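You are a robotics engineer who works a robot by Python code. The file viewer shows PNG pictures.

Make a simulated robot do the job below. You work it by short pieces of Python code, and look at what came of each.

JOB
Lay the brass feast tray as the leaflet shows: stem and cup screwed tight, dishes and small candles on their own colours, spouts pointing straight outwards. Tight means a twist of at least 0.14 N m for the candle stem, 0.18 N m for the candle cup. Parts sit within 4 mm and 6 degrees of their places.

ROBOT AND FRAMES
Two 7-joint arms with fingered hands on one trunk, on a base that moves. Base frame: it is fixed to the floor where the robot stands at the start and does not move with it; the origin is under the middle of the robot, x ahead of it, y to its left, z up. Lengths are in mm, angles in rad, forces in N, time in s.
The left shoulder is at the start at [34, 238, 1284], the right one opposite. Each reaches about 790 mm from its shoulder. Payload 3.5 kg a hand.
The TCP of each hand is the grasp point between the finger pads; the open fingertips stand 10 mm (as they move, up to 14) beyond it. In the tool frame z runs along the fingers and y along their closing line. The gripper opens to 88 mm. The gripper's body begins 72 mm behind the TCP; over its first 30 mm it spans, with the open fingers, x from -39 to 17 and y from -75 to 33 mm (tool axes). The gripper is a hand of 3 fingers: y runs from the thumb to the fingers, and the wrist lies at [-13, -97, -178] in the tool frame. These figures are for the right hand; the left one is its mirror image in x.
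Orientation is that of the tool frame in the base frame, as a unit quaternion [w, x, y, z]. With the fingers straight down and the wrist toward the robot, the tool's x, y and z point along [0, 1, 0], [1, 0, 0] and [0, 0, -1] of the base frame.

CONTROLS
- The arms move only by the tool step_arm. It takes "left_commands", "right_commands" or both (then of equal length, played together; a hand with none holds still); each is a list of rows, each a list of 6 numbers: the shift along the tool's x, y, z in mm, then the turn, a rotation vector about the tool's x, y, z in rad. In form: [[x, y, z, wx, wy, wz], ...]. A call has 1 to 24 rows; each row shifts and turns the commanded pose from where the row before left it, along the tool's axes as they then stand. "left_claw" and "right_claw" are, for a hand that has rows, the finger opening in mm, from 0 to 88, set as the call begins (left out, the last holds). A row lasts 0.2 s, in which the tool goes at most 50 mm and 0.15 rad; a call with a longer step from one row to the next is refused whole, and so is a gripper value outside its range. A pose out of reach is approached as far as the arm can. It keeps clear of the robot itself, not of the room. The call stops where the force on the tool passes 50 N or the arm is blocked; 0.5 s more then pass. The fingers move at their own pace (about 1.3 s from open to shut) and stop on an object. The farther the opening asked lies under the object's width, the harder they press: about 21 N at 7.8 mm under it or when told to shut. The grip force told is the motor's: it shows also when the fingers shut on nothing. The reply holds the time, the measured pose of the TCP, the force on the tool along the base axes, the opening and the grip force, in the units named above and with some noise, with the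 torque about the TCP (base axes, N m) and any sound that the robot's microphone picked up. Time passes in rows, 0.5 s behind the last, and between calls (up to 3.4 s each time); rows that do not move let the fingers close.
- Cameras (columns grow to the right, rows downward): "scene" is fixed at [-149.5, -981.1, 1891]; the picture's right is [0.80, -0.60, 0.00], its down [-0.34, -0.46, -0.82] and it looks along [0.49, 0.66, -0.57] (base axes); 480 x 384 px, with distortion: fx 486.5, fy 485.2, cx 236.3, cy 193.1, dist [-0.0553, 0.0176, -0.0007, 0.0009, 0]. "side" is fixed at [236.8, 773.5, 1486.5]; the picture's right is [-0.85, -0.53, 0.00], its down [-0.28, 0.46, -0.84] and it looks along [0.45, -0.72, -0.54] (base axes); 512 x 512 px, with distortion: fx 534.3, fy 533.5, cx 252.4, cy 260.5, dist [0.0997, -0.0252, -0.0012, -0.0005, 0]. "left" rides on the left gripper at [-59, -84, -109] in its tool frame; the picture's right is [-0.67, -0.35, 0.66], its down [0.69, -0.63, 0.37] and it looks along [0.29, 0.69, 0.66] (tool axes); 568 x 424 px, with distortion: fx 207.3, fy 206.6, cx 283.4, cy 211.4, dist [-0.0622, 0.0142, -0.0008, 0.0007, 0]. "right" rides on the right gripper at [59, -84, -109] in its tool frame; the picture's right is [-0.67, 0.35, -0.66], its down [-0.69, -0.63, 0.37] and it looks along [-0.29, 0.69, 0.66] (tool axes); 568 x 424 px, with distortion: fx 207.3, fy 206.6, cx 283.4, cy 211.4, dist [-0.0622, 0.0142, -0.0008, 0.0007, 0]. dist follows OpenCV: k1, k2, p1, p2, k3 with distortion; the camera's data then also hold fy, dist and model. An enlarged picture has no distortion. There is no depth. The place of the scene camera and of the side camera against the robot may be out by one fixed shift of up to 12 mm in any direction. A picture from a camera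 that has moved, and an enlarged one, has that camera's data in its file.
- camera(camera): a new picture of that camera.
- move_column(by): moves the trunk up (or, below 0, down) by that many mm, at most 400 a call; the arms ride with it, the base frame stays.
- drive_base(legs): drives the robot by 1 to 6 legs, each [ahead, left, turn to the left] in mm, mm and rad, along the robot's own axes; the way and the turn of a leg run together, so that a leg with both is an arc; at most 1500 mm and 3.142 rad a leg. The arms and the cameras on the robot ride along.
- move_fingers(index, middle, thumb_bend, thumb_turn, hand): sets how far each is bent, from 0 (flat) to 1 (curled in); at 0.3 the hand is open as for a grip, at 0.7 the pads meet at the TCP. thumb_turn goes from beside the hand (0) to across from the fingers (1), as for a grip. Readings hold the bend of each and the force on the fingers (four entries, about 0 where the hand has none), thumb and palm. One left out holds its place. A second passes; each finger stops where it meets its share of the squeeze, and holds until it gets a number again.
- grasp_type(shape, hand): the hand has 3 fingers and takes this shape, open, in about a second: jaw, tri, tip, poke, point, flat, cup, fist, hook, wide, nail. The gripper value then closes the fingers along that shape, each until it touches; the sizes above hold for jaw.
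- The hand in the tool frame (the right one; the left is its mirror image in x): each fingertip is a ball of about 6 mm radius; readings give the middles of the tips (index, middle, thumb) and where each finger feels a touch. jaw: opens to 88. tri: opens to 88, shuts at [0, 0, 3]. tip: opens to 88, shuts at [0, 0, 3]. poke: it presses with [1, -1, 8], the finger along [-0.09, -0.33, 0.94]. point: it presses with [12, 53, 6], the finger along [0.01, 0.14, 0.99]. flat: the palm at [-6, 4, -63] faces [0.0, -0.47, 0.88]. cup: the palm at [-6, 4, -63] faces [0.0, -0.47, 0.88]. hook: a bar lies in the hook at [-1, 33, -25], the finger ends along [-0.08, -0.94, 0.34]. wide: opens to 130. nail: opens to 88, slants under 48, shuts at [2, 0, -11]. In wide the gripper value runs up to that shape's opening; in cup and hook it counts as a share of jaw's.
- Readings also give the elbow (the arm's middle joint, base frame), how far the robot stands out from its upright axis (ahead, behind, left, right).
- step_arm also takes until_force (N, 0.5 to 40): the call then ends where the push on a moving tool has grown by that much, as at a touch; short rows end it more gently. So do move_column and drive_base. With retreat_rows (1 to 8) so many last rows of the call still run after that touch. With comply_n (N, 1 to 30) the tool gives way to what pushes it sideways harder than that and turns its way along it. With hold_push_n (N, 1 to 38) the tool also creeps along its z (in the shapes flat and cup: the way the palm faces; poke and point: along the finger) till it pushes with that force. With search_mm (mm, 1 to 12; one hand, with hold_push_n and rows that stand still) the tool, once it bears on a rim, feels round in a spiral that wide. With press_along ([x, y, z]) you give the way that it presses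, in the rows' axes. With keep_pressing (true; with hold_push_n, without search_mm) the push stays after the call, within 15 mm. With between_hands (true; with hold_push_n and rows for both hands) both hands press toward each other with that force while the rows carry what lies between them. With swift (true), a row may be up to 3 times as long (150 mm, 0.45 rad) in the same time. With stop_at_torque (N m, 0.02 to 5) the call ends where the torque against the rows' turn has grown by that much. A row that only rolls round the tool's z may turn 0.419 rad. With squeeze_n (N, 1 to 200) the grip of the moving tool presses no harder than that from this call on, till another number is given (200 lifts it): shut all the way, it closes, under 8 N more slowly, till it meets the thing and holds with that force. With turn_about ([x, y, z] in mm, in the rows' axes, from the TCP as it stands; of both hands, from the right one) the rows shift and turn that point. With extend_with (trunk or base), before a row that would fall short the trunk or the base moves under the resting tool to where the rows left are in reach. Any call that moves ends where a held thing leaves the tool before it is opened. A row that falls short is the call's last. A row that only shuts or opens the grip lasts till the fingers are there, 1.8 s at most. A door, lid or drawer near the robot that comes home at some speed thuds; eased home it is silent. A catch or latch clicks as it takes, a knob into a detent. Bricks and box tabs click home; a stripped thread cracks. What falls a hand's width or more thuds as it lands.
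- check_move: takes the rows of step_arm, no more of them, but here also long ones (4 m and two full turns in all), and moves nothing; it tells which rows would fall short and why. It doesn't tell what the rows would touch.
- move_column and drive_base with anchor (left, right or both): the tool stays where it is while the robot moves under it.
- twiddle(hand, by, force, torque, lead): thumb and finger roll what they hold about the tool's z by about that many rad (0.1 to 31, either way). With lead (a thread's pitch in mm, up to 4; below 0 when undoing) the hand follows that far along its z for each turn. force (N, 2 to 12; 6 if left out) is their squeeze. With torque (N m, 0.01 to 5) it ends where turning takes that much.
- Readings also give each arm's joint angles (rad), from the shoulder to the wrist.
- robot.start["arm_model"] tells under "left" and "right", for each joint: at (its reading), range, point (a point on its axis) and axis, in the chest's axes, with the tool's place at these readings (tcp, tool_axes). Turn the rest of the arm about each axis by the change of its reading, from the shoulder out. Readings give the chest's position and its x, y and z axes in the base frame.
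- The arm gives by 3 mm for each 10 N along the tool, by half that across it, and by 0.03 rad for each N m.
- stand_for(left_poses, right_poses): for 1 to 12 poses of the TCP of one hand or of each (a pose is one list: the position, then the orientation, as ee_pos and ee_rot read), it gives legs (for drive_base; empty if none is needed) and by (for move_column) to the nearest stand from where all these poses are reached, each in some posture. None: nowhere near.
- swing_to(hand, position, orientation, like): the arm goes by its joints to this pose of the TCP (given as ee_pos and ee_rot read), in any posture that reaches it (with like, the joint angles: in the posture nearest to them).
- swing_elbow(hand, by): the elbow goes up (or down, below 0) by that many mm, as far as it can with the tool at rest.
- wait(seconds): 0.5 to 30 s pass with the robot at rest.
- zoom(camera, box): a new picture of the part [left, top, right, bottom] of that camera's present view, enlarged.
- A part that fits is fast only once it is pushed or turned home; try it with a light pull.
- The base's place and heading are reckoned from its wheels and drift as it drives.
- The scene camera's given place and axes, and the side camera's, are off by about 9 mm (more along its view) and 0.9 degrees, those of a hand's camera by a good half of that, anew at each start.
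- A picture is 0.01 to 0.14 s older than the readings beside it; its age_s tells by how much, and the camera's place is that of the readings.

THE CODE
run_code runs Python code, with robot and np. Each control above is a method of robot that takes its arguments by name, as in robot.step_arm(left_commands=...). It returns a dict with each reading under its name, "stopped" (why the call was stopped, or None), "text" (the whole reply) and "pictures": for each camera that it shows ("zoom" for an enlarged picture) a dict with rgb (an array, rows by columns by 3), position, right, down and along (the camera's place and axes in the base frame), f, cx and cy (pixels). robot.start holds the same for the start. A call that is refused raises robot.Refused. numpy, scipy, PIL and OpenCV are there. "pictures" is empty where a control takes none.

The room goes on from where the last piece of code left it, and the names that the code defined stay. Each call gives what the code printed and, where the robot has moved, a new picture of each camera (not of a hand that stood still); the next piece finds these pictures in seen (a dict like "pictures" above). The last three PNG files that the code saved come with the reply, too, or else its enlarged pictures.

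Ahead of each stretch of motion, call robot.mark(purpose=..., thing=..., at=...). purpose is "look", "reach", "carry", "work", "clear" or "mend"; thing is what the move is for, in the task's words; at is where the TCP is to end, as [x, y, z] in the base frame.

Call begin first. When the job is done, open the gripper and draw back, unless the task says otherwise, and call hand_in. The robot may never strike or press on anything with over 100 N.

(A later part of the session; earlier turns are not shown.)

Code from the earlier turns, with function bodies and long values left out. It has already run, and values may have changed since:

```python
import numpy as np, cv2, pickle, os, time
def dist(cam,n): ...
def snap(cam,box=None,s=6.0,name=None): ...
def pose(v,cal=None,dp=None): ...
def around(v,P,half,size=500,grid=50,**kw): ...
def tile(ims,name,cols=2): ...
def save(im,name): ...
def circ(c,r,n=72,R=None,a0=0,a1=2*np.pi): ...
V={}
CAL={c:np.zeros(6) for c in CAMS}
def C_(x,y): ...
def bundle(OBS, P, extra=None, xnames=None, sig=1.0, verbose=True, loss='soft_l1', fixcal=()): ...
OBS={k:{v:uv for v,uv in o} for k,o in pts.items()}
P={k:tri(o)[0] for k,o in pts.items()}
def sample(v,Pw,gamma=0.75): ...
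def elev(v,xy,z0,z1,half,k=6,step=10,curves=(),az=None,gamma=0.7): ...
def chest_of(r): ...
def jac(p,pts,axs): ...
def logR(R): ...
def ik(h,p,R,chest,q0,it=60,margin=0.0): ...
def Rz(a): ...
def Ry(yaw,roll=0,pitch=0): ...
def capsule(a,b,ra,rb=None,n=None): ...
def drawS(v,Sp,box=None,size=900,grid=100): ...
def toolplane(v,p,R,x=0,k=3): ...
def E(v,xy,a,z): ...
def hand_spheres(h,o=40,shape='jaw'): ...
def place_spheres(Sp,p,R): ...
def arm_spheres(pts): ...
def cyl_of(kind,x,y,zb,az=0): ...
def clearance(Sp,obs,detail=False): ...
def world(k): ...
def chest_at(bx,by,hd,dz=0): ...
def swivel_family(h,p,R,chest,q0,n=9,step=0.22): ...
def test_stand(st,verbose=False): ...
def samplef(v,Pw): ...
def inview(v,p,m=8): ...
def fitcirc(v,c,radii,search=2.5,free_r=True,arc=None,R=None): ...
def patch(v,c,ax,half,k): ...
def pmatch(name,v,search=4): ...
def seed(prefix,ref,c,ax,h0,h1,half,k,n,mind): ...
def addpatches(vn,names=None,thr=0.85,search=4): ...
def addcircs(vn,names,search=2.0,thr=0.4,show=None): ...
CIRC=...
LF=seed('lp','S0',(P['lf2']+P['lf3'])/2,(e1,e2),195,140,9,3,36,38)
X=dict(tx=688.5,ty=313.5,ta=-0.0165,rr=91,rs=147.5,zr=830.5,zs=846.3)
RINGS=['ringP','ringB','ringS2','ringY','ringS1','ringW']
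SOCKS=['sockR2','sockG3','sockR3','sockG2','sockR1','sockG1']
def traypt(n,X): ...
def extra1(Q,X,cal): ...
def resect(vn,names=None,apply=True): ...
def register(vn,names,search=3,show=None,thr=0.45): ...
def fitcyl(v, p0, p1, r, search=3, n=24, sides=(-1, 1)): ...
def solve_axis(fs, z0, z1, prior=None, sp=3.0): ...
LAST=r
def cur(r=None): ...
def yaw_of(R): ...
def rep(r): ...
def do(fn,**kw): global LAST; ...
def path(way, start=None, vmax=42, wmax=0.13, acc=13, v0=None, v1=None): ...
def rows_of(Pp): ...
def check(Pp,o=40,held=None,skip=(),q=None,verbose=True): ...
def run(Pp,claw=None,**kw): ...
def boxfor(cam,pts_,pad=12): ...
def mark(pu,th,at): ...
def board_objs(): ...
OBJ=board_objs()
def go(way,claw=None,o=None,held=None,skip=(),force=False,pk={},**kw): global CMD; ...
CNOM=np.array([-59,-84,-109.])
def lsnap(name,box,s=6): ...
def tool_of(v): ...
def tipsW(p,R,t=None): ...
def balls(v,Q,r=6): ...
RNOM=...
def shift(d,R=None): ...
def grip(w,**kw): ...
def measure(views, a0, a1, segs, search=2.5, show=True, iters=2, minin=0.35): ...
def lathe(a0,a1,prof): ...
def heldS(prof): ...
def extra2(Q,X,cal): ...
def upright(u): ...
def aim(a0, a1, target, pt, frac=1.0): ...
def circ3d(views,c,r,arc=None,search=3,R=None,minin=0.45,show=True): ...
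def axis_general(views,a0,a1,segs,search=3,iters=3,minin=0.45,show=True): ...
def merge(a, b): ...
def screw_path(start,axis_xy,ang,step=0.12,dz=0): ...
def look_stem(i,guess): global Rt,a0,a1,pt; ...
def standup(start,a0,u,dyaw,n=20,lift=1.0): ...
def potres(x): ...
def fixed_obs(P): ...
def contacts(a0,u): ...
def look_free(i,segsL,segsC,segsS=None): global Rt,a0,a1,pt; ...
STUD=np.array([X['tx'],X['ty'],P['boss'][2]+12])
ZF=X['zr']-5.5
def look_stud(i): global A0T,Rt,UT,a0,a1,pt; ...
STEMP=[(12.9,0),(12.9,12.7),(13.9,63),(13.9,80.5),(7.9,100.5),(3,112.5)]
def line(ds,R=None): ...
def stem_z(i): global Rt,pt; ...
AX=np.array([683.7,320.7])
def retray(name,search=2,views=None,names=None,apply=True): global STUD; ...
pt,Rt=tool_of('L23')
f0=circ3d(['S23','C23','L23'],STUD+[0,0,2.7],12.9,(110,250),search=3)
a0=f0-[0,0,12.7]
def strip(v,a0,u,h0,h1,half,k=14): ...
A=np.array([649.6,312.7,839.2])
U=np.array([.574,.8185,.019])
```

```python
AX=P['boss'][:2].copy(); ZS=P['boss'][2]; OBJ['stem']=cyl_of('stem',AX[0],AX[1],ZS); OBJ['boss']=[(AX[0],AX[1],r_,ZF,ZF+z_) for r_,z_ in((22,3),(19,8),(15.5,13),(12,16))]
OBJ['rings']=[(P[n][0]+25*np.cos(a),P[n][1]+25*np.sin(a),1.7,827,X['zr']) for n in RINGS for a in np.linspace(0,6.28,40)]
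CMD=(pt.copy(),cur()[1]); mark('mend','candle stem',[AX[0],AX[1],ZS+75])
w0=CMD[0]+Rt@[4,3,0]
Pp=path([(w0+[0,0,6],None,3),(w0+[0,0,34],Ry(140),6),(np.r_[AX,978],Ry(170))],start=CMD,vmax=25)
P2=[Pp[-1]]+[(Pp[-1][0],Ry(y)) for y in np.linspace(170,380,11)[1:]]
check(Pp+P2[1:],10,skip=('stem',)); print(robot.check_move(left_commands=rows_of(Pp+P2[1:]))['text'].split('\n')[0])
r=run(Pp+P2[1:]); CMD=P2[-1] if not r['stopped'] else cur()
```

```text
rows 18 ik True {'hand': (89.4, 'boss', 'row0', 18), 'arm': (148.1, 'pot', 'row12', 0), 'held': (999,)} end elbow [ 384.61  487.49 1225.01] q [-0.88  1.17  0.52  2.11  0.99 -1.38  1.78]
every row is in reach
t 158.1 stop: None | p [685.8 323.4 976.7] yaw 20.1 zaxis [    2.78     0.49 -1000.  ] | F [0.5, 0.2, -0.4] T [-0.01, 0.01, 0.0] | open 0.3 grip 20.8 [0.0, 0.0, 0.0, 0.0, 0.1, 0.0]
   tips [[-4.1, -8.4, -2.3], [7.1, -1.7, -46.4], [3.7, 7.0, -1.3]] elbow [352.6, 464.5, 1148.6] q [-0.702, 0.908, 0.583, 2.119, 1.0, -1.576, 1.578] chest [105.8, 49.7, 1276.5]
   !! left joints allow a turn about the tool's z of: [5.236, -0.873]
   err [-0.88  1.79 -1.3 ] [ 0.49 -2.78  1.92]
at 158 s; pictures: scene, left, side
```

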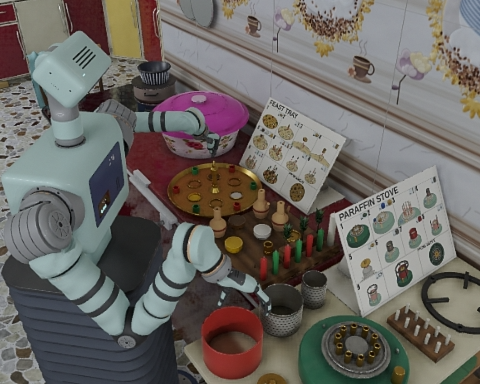

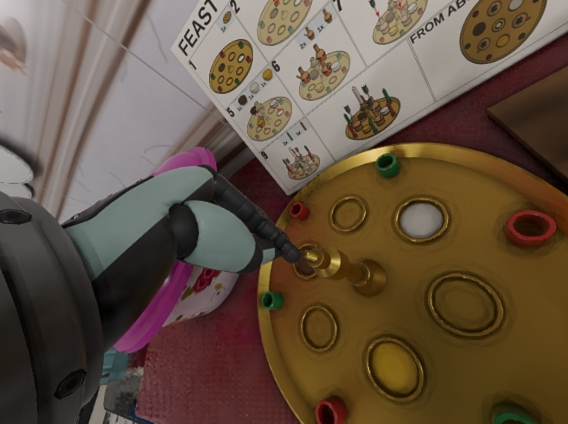

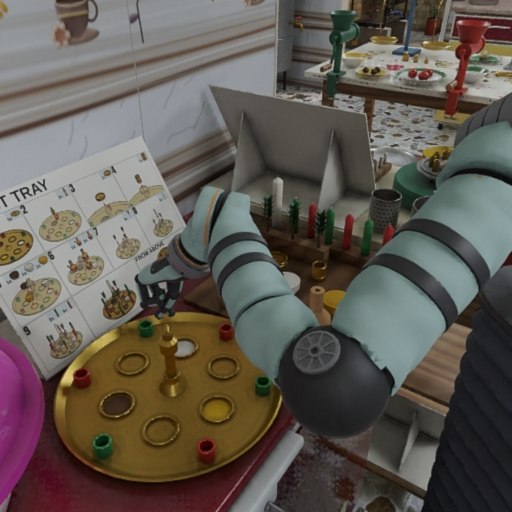

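```python
do('grasp_type',shape='jaw',hand='left')
def locate(name,pts_=None,feat=None,thr=0.5,s=6):
    global pt,Rt
    feat=feat or RINGS+SOCKS
    p,R=cur(); C=p+R@CNOM; Rc=R@RNOM; vis=[]
    for n in feat:
        q=(P[n]-C)@Rc
        if q[2]>20:
            u=dist('left',q[:2]/q[2])[0]
            if np.abs(q[:2]/q[2]).max()<1.5 and 110<u[0]<555 and 10<u[1]<414: vis.append(n)
    lsnap(name,boxfor('left',[P[n] for n in vis]+list(pts_ if pts_ is not None else [p]),pad=28),s=s)
    register(name,vis,3,thr=thr); pt,Rt=tool_of(name); print('   tool',pt,'z',Rt[:,2]*1000,'read-tool',cur()[0]-pt,'cmd-tool',CMD[0]-pt)
locate('L26')
Rg=Ry(20); pg=np.r_[AX,ZS+75]-Rg@[2.3,-2.0,0]
go([(pg+CMD[0]-pt+[0,0,25],Rg,10),(pg+CMD[0]-pt,Rg)],claw=48)
grip(0,squeeze_n=18)
locate('L27'); print('axis in tool',(np.r_[AX,ZS+72]-pt)@Rt)
```

```text
t 159.4 stop: None | p [686.3 323.  976.9] yaw 20.0 zaxis [    2.79     0.49 -1000.  ] | F [0.1, 0.2, -0.3] T [0.01, -0.02, 0.01] | open 80.8 grip 0.0 [0.0, 0.0, 0.0, 0.0, 0.0, 0.1]
   tips [[-4.2, 46.6, 3.3], [8.9, 46.4, 3.7], [0.2, -44.1, 3.5]] elbow [352.7, 467.2, 1148.8] q [-0.7, 0.909, 0.583, 2.117, 1.002, -1.578, 1.576] chest [105.8, 49.6, 1276.5]
L26 n,med,max,dp: 12 0.15 0.3 [0.03 0.17 0.4 ] [ 0.01  1.02 -0.64] ['ringP', 'ringB', 'ringS2', 'ringY', 'ringS1', 'ringW', 'sockR2', 'sockR1', 'sockG1']
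   tool [686.7  323.35 977.97] z [    0.9      0.85 -1000.  ] read-tool [-0.4  -0.35 -1.07] cmd-tool [-0.02 -1.74  0.03]
rows 5 ik True {'hand': (4.3, 'stem', 'row5', 13), 'arm': (122.6, 'stem', 'row5', 0), 'held': (999,)} end elbow [ 353.93  452.89 1120.93] q [-0.62  0.84  0.42  2.    0.81 -1.44  1.54]
t 161.2 stop: None | p [688.6 318.3 915.9] yaw 20.0 zaxis [    2.79     0.49 -1000.  ] | F [1.3, -0.6, -0.4] T [0.02, -0.02, 0.01] | open 47.8 grip 0.1 [0.1, 0.0, 0.0, 0.1, 0.1, 0.0]
   tips [[-4.8, 30.2, 2.3], [9.1, 29.2, 3.1], [0.1, -29.7, 2.6]] elbow [351.3, 452.2, 1120.1] q [-0.623, 0.829, 0.429, 2.004, 0.805, -1.438, 1.525] chest [105.8, 49.5, 1276.5]
   !! left joints allow a turn about the tool's z of: [0.873, -2.618]
   err [-0.73 -0.09 -1.57] [ 0.49 -2.79 -0.87]
t 163.1 stop: None | p [688.5 317.8 915.5] yaw 19.8 zaxis [    2.79     0.49 -1000.  ] | F [-0.9, -1.7, 1.0] T [-0.01, -0.02, -0.07] | open 19.6 grip 13.6 [6.6, 4.5, 0.0, 0.0, 11.9, 0.1]
   tips [[-5.4, 13.2, 2.4], [10.3, 15.3, 2.5], [-0.2, -20.0, 2.9]] elbow [352.8, 450.4, 1119.8] q [-0.623, 0.829, 0.428, 2.002, 0.805, -1.435, 1.524] chest [106.3, 50.4, 1276.8]
    left_mean force: [0.06, -0.44, 0.12]
    left_touch: [[-3.6, 11.2, 3.5], [8.3, 11.9, 2.5], [1.7, -14.7, 2.3]]
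   !! left joints allow a turn about the tool's z of: [0.873, -2.618]
L27 n,med,max,dp: 12 0.22 0.7 [0.13 0.63 0.83] [-0.84  0.53 -0.42] ['ringP', 'ringS2', 'ringY', 'ringS1', 'ringW', 'sockR2', 'sockG3', 'sockR1', 'sockG1']
   tool [689.18 318.85 916.41] z [    1.06     0.23 -1000.  ] read-tool [-0.68 -1.05 -0.91] cmd-tool [ 0.15 -0.47  1.06]
axis in tool [ 3.44 -1.42  1.97]
at 163 s; pictures: scene, left, side, 857_zoom.png, 858_zoom.png, 859_zoom.png
```

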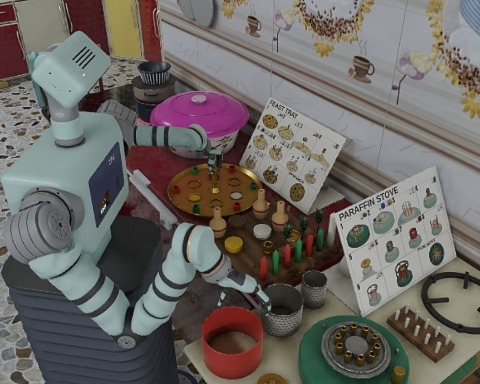

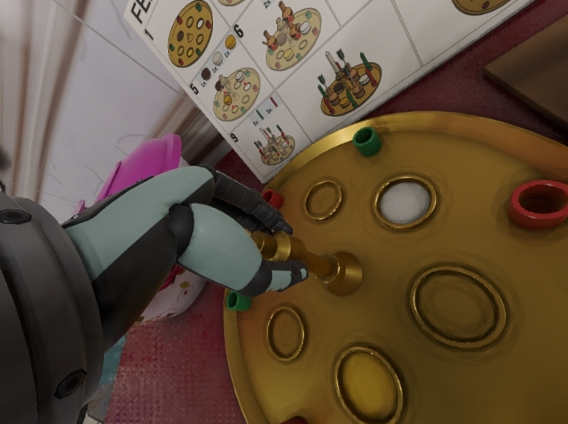

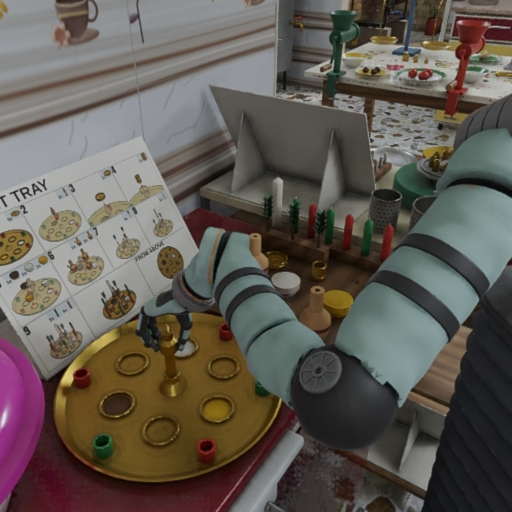

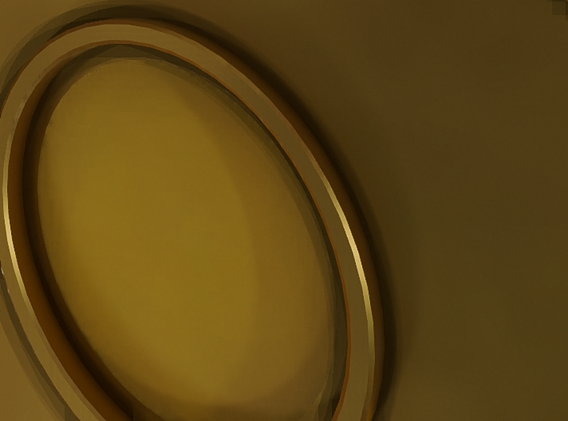

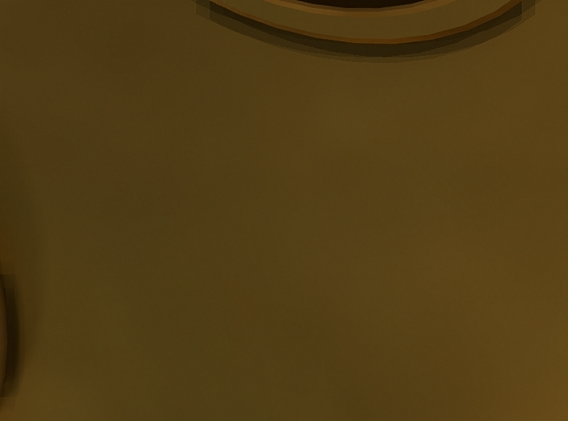

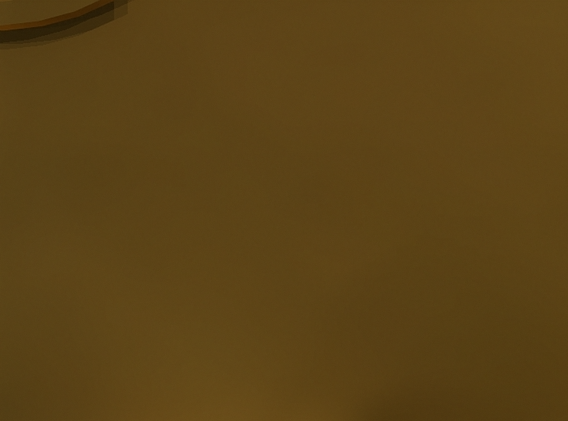

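```python
def turn(ang,step,tq,dz=0,**kw):
    global CMD
    ax=AX+(CMD[0]-pt)[:2]; Pp=screw_path(CMD,ax,ang,step=step,dz=dz); y0=yaw_of(cur()[1])
    ok,w,_=check(Pp,24,skip=('stem','boss','pan','cup')); 
    r=run(Pp,stop_at_torque=tq,**kw); d=np.radians((y0-yaw_of(cur()[1])+60)%360-60); print('turned',d)
    CMD=screw_path(CMD,ax,d,dz=dz*d/ang)[-1] if r['stopped'] else Pp[-1]; return r
mark('work','candle stem',pt)
r=turn(0.8,0.04,0.2); save(np.zeros((8,8,3),np.uint8),'a')
```

```text
rows 20 ik True {'hand': (86.1, 'rings', 'row0', 38), 'arm': (180.9, 'pot', 'row20', 0), 'held': (999,)} end elbow [ 377.52  488.96 1225.16] q [-0.9   1.16  0.38  1.83  1.24 -0.57  0.41]
t 167.1 stop: stopped in row 10 (left hand): the torque grew by the amount asked; the commanded pose is now the measured one | p [687.9 318.7 915.6] yaw -0.8 zaxis [  -5.68   -2.79 -999.98] | F [0.4, -2.2, 0.0] T [0.01, -0.06, 0.17] | open 18.8 grip 17.9 [8.8, 8.5, 0.0, 0.0, 18.9, 0.0]
   tips [[-5.7, 13.3, 2.4], [9.0, 15.4, 4.0], [-1.5, -18.6, 2.0]] elbow [349.1, 470.9, 1162.5] q [-0.752, 0.929, 0.442, 1.955, 0.902, -1.047, 1.08] chest [106.5, 50.7, 1276.8]
    left_touch: [[-3.8, 10.1, 2.3], [8.3, 11.6, 3.3], [0.3, -13.3, 2.5]]
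   !! left joints allow a turn about the tool's z of: [0.524, -2.967]
   !! stopped in row 10 (left hand): the torque grew by the amount asked; the commanded pose is now the measured one
   err [ 1.3   1.27 -1.87] [ -1.5    6.2  436.79]
turned 0.3595643879189896
at 167 s; pictures: scene, left, side, a.png
```

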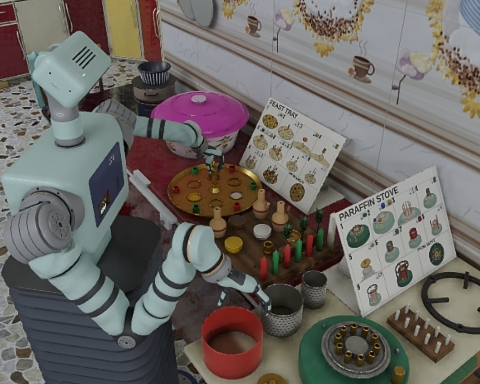

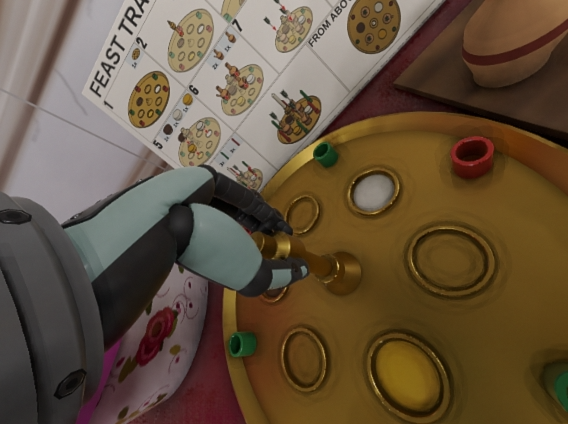

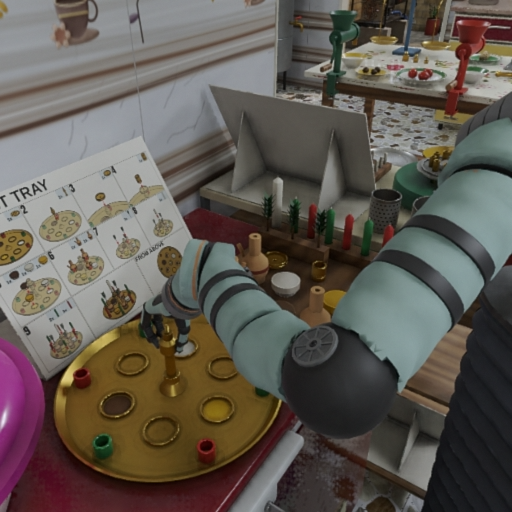

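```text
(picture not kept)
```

```python
locate('L28'); print('axis in tool',(np.r_[AX,ZS+72]-pt)@Rt); CMD=(pt.copy(),cur()[1])
r=turn(0.12,0.02,0.07)
retray('S28')
f0=circ3d(['S28','L28'],STUD+[0,0,1.7],12.9,(110,250),search=2); print('foot top over boss',f0[2]-P['boss'][2])
save(np.zeros((8,8,3),np.uint8),'a')
```

```text
L28 n,med,max,dp: 10 0.22 0.5 [-0.57 -0.57  0.63] [-1.46  0.03  0.08] ['ringP', 'ringS2', 'ringY', 'ringS1', 'ringW', 'sockG3', 'sockR1', 'sockG1']
   tool [687.94 317.69 916.4 ] z [  -5.92   -3.37 -999.98] read-tool [-0.04  1.01 -0.8 ] cmd-tool [ 0.26 -0.01  1.07]
axis in tool [ 3.9  -1.3   1.96]
rows 6 ik True {'hand': (85.7, 'rings', 'row6', 59), 'arm': (204.6, 'pot', 'row6', 0), 'held': (999,)} end elbow [ 353.85  480.13 1172.49] q [-0.78  0.97  0.43  1.92  0.96 -0.93  0.92]
t 169.0 stop: None | p [687.4 318.2 915.6] yaw -7.7 zaxis [  -8.66   -2.25 -999.96] | F [-0.8, -3.4, 0.1] T [-0.01, -0.02, 0.29] | open 18.5 grip 18.1 [8.6, 8.9, 0.0, 0.0, 19.4, 0.1]
   tips [[-3.9, 12.5, 3.3], [9.0, 15.4, 4.0], [-1.5, -18.6, 2.0]] elbow [352.4, 480.6, 1175.6] q [-0.794, 0.974, 0.438, 1.927, 0.969, -0.92, 0.915] chest [106.5, 50.4, 1276.8]
    left_touch: [[-3.5, 9.4, 2.6], [9.0, 12.2, 2.9], [-0.8, -14.5, 1.6]]
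   !! left joints allow a turn about the tool's z of: [0.349, -3.142]
   err [-0.06  0.63 -0.8 ] [-0.17  2.69 -0.31]
turned 0.12031526978201978
tray moved [0.01 0.04] 0.00 deg n 3 res 0.05 centre [686.69 321.64 842.44]
   circ [np.float64(12.9)] [686.7  321.64 856.07] [('S28', 0.05, 1.0), ('L28', 0.02, 1.0)]
foot top over boss 13.63325652482763
at 169 s; pictures: scene, left, side, a.png
```

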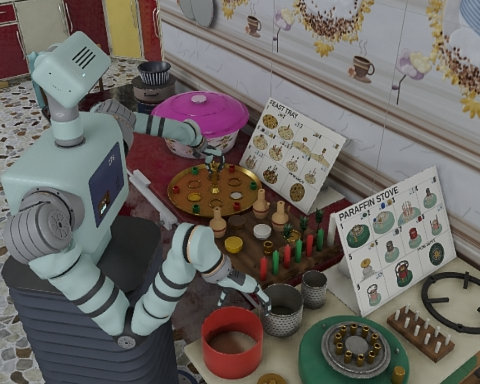

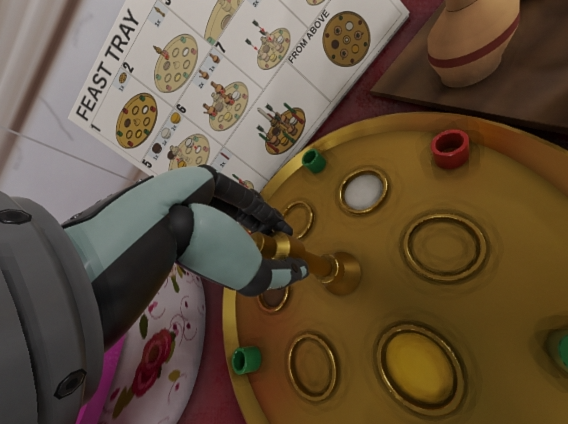

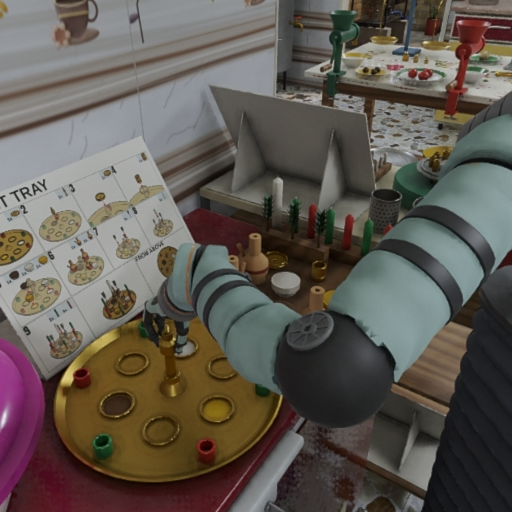

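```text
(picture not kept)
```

```python
mark('clear','candle stem',[AX[0],AX[1],975])
grip(60)
ZB=P['cup'][2]-36
print('ZB',ZB,{n:P[n] for n in('pan','cup','jugA','jugB','jugP','dW','dB','dY','sp1','sp2','sp3','big','c1','c2','c3','c4','c5','c6')})
for n in('sp1','sp2','sp3'):
    a0,a1=axis_general(['S0','S1','C0','C1','L0','L2'],np.r_[P[n][:2],875],np.r_[P[n][:2],900],[(1,24,3.0)],search=3,show=False); print(n,a0,a1)
    P[n][:2]=(a0+a1)[:2]/2
for n in('big','c1','c2','c3','c4','c5','c6'):
    a0,a1=axis_general(['S0','S1','C0','C1','L0','L2','R0'],np.r_[P[n][:2],865],np.r_[P[n][:2],925],[(0,60,11 if n=='big' else 9)],search=2,show=False); print(n,a0,a1)
    P[n][:2]=a1[:2]
def hs(vname,lname,o): p,R=tool_of(lname); return drawS(vname,place_spheres(hand_spheres('left',o),p,R),size=600,grid=0)
snap('side',[120,220,260,380],s=4,name='S29'); snap('scene',[170,105,260,190],name='C29')
tile([hs('S29','L28',60),hs('C29','L28',60),hs('S8','L8',42),hs('C18','L18',62),hs('C16','L16',22),hs('C3','L3',12)],'a',3)
```

```text
t 170.5 stop: None | p [686.6 317.4 917.2] yaw -8.1 zaxis [  -8.67   -2.22 -999.96] | F [-0.2, -0.1, 0.3] T [0.02, 0.01, 0.02] | open 61.5 grip 0.1 [0.1, 0.0, 0.0, 0.0, 0.0, 0.0]
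   tips [[-4.5, 36.1, 4.0], [9.4, 35.6, 4.5], [-0.1, -36.8, 2.5]] elbow [351.4, 479.4, 1175.4] q [-0.798, 0.979, 0.438, 1.927, 0.974, -0.915, 0.904] chest [105.8, 51.4, 1276.9]
    left_mean force: [-0.15, -0.81, -0.11]
   !! left joints allow a turn about the tool's z of: [0.349, -3.142]
ZB 829.9518906809844 {'pan': array([731.18, -74.81, 842.02]), 'cup': array([626.18, -78.64, 865.95]), 'jugA': array([728.14,  90.22, 936.05]), 'jugB': array([736.97,  -3.14, 936.04]), 'jugP': array([548.17,  92.24, 936.03]), 'dW': array([662.07,  -2.  , 858.53]), 'dB': array([623.05,  88.32, 858.48]), 'dY': array([547.12,  -0.75, 858.49]), 'sp1': array([ 655.04, -131.03,  872.46]), 'sp2': array([ 719.51, -130.4 ,  873.2 ]), 'sp3': array([ 783.84, -130.98,  873.91]), 'big': array([ 793.03, -185.66,  985.36]), 'c1': array([ 525.11, -182.61,  945.69]), 'c2': array([ 569.26, -183.09,  945.69]), 'c3': array([ 613.23, -183.38,  945.69]), 'c4': array([ 656.92, -183.95,  945.69]), 'c5': array([ 700.97, -184.69,  945.69]), 'c6': array([ 744.54, -184.76,  945.69])}
sp1 [ 655.63 -131.26  875.  ] [ 655.8  -131.21  900.  ]
sp2 [ 720.28 -131.57  875.01] [ 720.51 -131.3   900.  ]
sp3 [ 784.44 -130.52  875.02] [ 784.88 -132.08  899.96]
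big [ 793.04 -185.42  865.  ] [ 793.05 -185.42  925.  ]
c1 [ 525.13 -182.56  865.  ] [ 525.27 -182.56  925.  ]
c2 [ 569.49 -183.16  865.  ] [ 569.13 -183.09  925.  ]
c3 [ 613.03 -183.53  865.  ] [ 613.19 -183.52  925.  ]
c4 [ 656.97 -184.03  865.  ] [ 657.11 -184.1   925.  ]
c5 [ 700.99 -184.46  865.  ] [ 700.94 -184.53  925.  ]
c6 [ 745.1  -184.86  865.  ] [ 745.04 -184.86  925.  ]
at 171 s; pictures: scene, left, side, a.png
```

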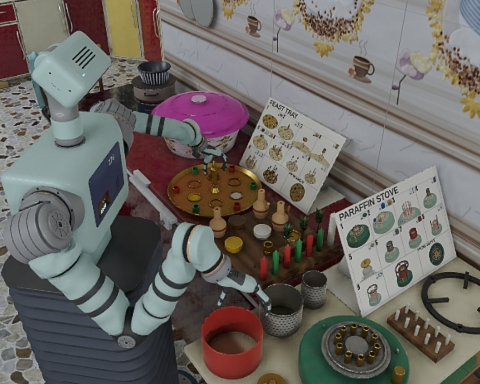

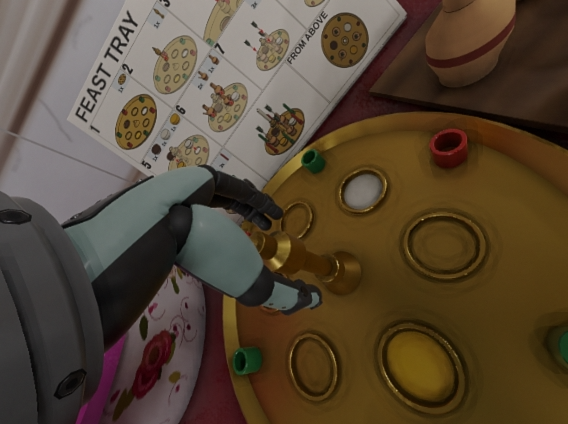

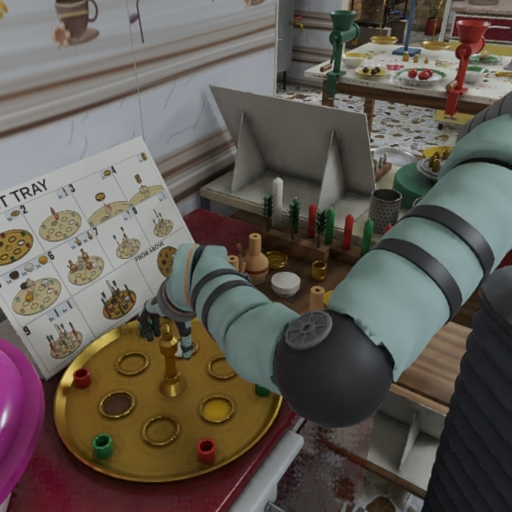

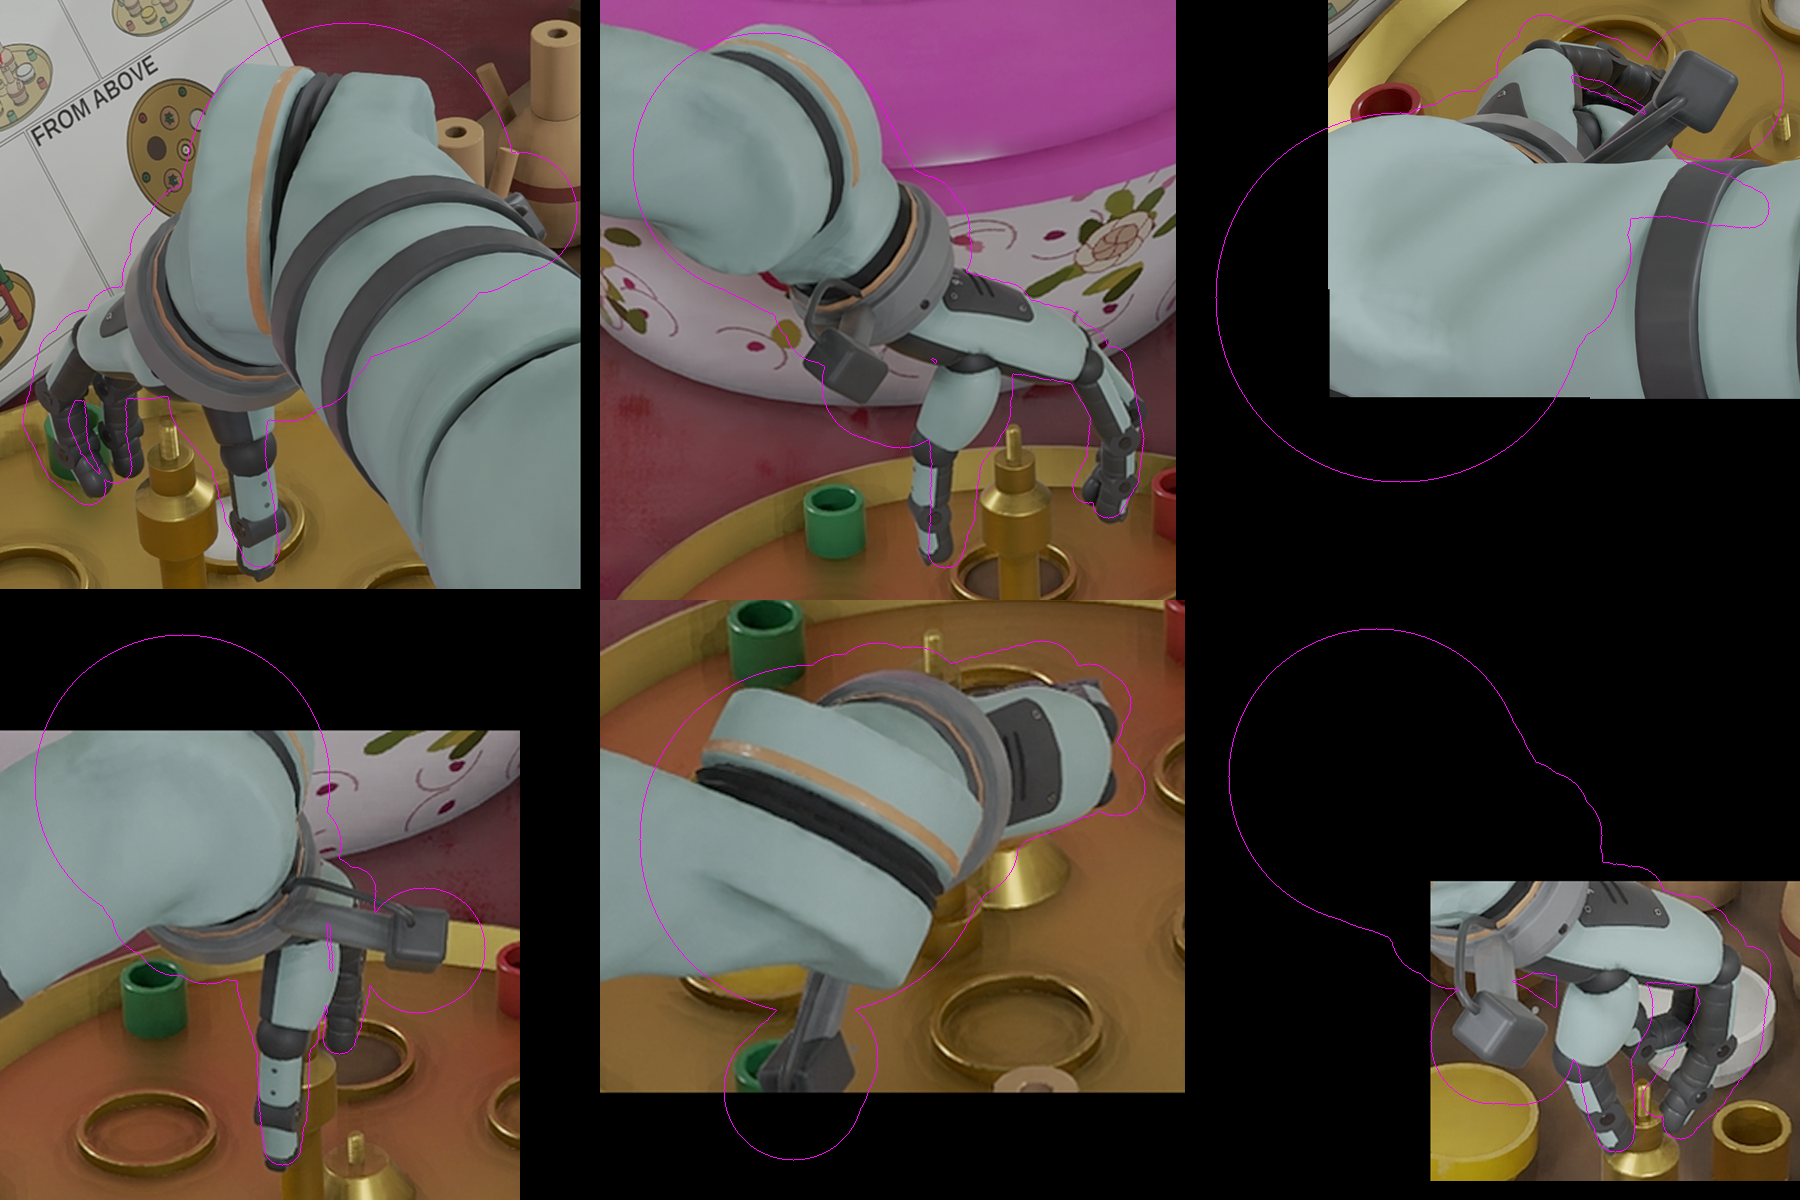

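```python
def hand_spheres(h,o=40,shape='jaw'):
    c=(88-o)/2; Sp=[]
    b,m,ip,t=[0,-31+0.12*c,-58],[0,-41+0.3*c,-39],[0,-51+0.75*c,-12],[0,-50+c,3]
    Sp+=[capsule([0,-22,-74],b,14,15),capsule(b,m,15,10.5),capsule(m,ip,9.5,9),capsule(ip,t,9,7)]
    Sp+=[capsule([10,32,-62],[9,49-0.4*c,-28],8.5,7.5),capsule([9,49-0.4*c,-28],[7,53-0.78*c,-9],7.5,7.5),capsule([7,53-0.78*c,-9],[5,50-c,3],7.5,6.2)]
    Sp+=[capsule([-15,32,-62],[-13,55-0.45*c,-26],8.5,7.5),capsule([-13,55-0.45*c,-26],[-11,56-0.78*c,-7],7.5,7.5),capsule([-11,56-0.78*c,-7],[-9.4,50-c,3],7.5,6.2)]
    for x in(5,-10,-25): Sp.append(capsule([x,-45,-105],[x,22 if x>-20 else 8,-69 if x>-20 else -77],13,11))
    a=np.linspace(0,2*np.pi,16,endpoint=False)[:,None]
    Sp.append(np.c_[np.array([-13,-56,-123])+26*(np.cos(a)*[1,0,0]+np.sin(a)*[0,0.8,-0.6]),np.full(16,14)])
    Sp.append(capsule([-13,-70,-142],[-13,-97,-178],36,47))
    Sp.append(capsule([61,-89,-117],[62,-91,-120],16,16)); Sp.append(capsule([18,-72,-128],[55,-88,-120],10,10))
    Sp=np.vstack(Sp)
    if h=='left': Sp[:,0]*=-1
    return Sp
tile([hs('S29','L28',60),hs('C29','L28',60),hs('S8','L8',42),hs('C18','L18',62),hs('C16','L16',22),hs('C3','L3',12)],'a',3)
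o=board_objs(); o.pop('stemtop'); OBJ.update(o)
def scan(c,z,op,skip,rolls=(0,),yaws=np.arange(-90,91,10),pitch=0,cen=(2.3,-1.5,3)):
    obs={k:v for k,v in {**fixed_obs(P),**OBJ}.items() if k not in skip}; H=hand_spheres('left',op)
    for roll in rolls:
        out=[]
        for y in yaws:
            R=Ry(y,roll,pitch); d=clearance(place_spheres(H,np.r_[c[:2],z]-R@cen,R),obs,True); out.append('%d:%.0f%s'%(y,d[0],d[1] if d[0]<12 else ''))
        print('roll',roll,' '.join(out))
scan(P['pan'],ZB+11.5,72,('pan',),yaws=np.arange(-55,16,5)); scan(P['cup'],ZB+26,48,('cup','pan'))
```

```text
roll 0 -55:-9sblock -50:-7sblock -45:-5sblock -40:-3sblock -35:-0sblock -30:3sblock -25:6sblock -20:5sp1 -15:-3sp1 -10:-10sp1 -5:-17sp1 0:-20sp1 5:-18sp1 10:-13sp1 15:-12sp1
roll 0 -90:-5sblock -80:-8sblock -70:-6sblock -60:-4sblock -50:-4sblock -40:-3sp1 -30:-1sp1 -20:3sp1 -10:8sp1 0:14 10:20 20:16 30:13 40:9dW 50:7dW 60:8dW 70:7sp1 80:-1sp1 90:-7sp1
at 171 s; pictures: a.png
```

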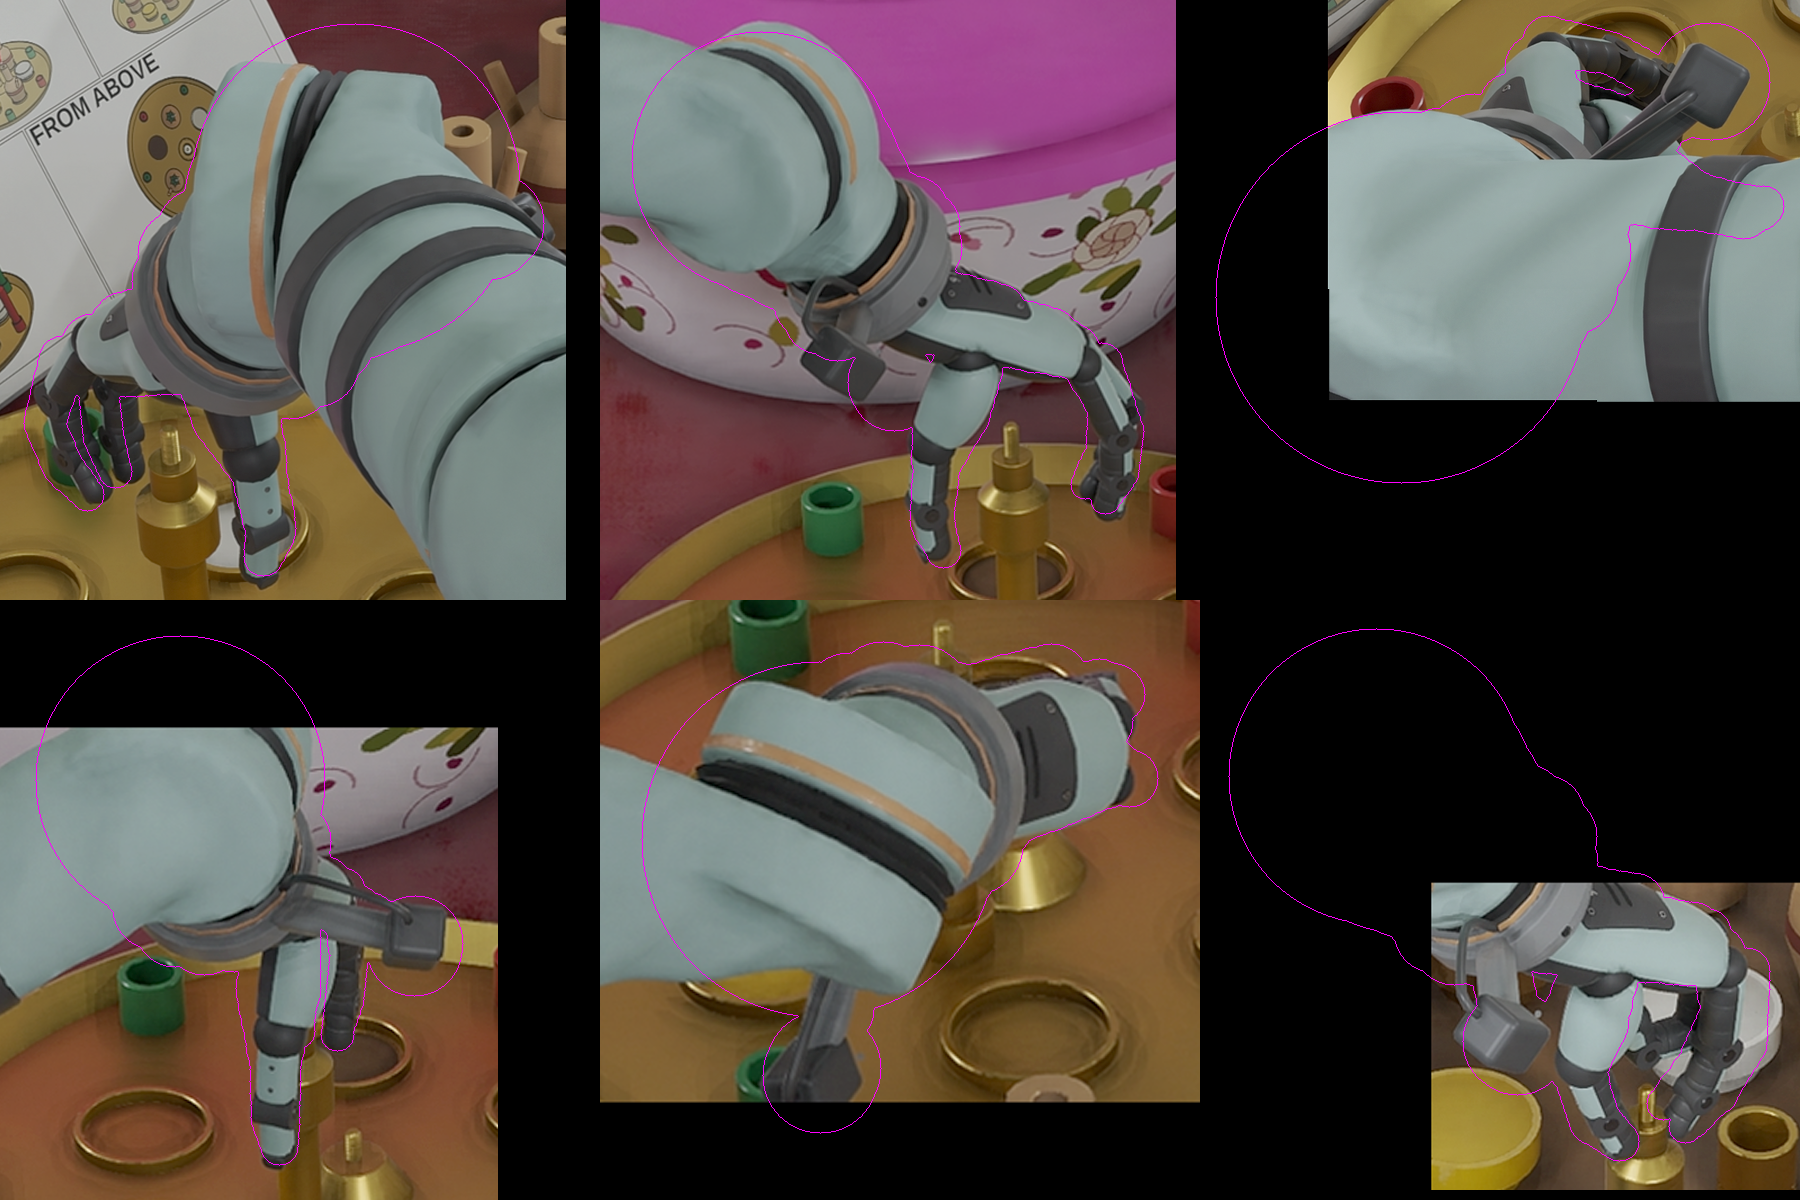

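```python
_hs=hand_spheres
def hand_spheres(h,o=40,shape='jaw'):
    Sp=_hs('right',o); Sp=Sp[Sp[:,0]<=17.9]
    Sp=np.vstack([Sp,capsule([60,-94,-116],[61,-102,-122],15,15),capsule([18,-78,-126],[55,-98,-122],10,10)])
    if h=='left': Sp[:,0]*=-1
    return Sp
scan(P['pan'],ZB+11.5,70,('pan',),yaws=np.arange(-40,1,3),rolls=(0,-4,-8))
CMD=(cur()[0]+[0.3,0,0.3],cur()[1])
Rg=Ry(-24); pg=np.r_[P['pan'][:2],ZB+11.5]-Rg@[2.0,-1.0,3.8]
way=[(np.r_[CMD[0][:2],1000],None,(35,50)),(pg+[0,0,165],Rg,60),(pg+[0,0,45],Rg)]
Pp=path(way,start=CMD); check(Pp,70); check(path([(pg,Rg)],start=Pp[-1]),70,skip=('pan',))
```

```text
roll 0 -40:-3sblock -37:-1sblock -34:1sblock -31:2sblock -28:4sblock -25:6sblock -22:8sblock -19:9sp1 -16:5sp1 -13:0sp1 -10:-4sp1 -7:-8sp1 -4:-12sp1 -1:-14sp1
roll -4 -40:-1sblock -37:1sblock -34:2sblock -31:4sblock -28:6sblock -25:8sblock -22:10sblock -19:12 -16:8sp1 -13:3sp1 -10:-1sp1 -7:-6sp1 -4:-10sp1 -1:-15sp1
roll -8 -40:-1jugB -37:0jugB -34:2jugB -31:3jugB -28:5jugB -25:7jugB -22:8jugB -19:10jugB -16:11jugB -13:8sp1 -10:4sp1 -7:-1sp1 -4:-6sp1 -1:-11sp1
rows 17 ik True {'hand': (6.2, 'sp3', 'row17', 30), 'arm': (88.2, 'sp1', 'row17', 0), 'held': (999,)} end elbow [ 547.53  240.85 1103.01] q [ 0.48  0.85 -0.61  1.57  0.79 -1.32  1.39]
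rows 4 ik True {'hand': (6.2, 'sp3', 'row0', 30), 'arm': (58.9, 'sp1', 'row4', 0), 'held': (999,)} end elbow [ 513.8   225.12 1061.19] q [ 0.39  0.68 -0.46  1.44  0.62 -1.24  1.22]
at 171 s; pictures: none, as the robot has not moved
```

```python
Rg=Ry(-20); pg=np.r_[P['pan'][:2],ZB+11.5]-Rg@[2.0,-1.0,3.8]
mark('reach','drip pan',pg)
go([(np.r_[CMD[0][:2],1005],None,(35,50)),(pg+[0,0,175],Rg,(60,35)),(pg+[0,0,30],Rg)],claw=70)
BOARD=['pan','cup','dW','dB','dY','jugA','jugB','jugP']
locate('L30',feat=BOARD+RINGS+SOCKS); print('pan in tool',(P['pan']-pt)@Rt)
snap('side',[235,215,320,300],name='S30'); snap('scene',[255,215,320,267],name='C30')
tile([around(v,pt+[0,0,-10],65,size=520,grid=0,curves=balls(v,tipsW(pt,Rt))+[circ(P['pan']+[0,0,4],28)]) for v in('L30','S30','C30')],'a',3)
```

```text
rows 18 ik True {'hand': (7.7, 'sp3', 'row15', 30), 'arm': (73.4, 'sp1', 'row18', 0), 'held': (999,)} end elbow [ 547.47  234.06 1101.09] q [ 0.5   0.84 -0.66  1.53  0.75 -1.32  1.49]
t 174.5 stop: None | p [732.8 -76.  873.8] yaw -20.0 zaxis [   3.28    2.3  -999.99] | F [-0.7, -0.2, -0.1] T [0.0, 0.02, 0.0] | open 71.8 grip 0.1 [0.1, 0.1, 0.1, 0.0, 0.0, 0.0]
   tips [[-5.2, 40.5, 4.4], [10.6, 40.9, 4.0], [-0.2, -41.6, 2.7]] elbow [540.8, 230.9, 1092.1] q [0.452, 0.803, -0.585, 1.545, 0.721, -1.349, 1.445] chest [106.2, 49.4, 1277.3]
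   !! left joints allow a turn about the tool's z of: [2.094, -1.745]
   err [ 1.36  1.03 -1.45] [ 2.29 -3.28  0.87]
L30 n,med,max,dp: 3 0.01 0.0 [-0.29  0.21 -0.06] [-0.51 -0.54 -0.06] ['pan', 'jugB']
   tool [733.02 -76.4  873.94] z [   3.33    2.43 -999.99] read-tool [-0.22  0.4  -0.14] cmd-tool [-1.58 -0.63  1.31]
pan in tool [ 0.76 -2.34 31.92]
at 174 s; pictures: scene, left, side, a.png
```

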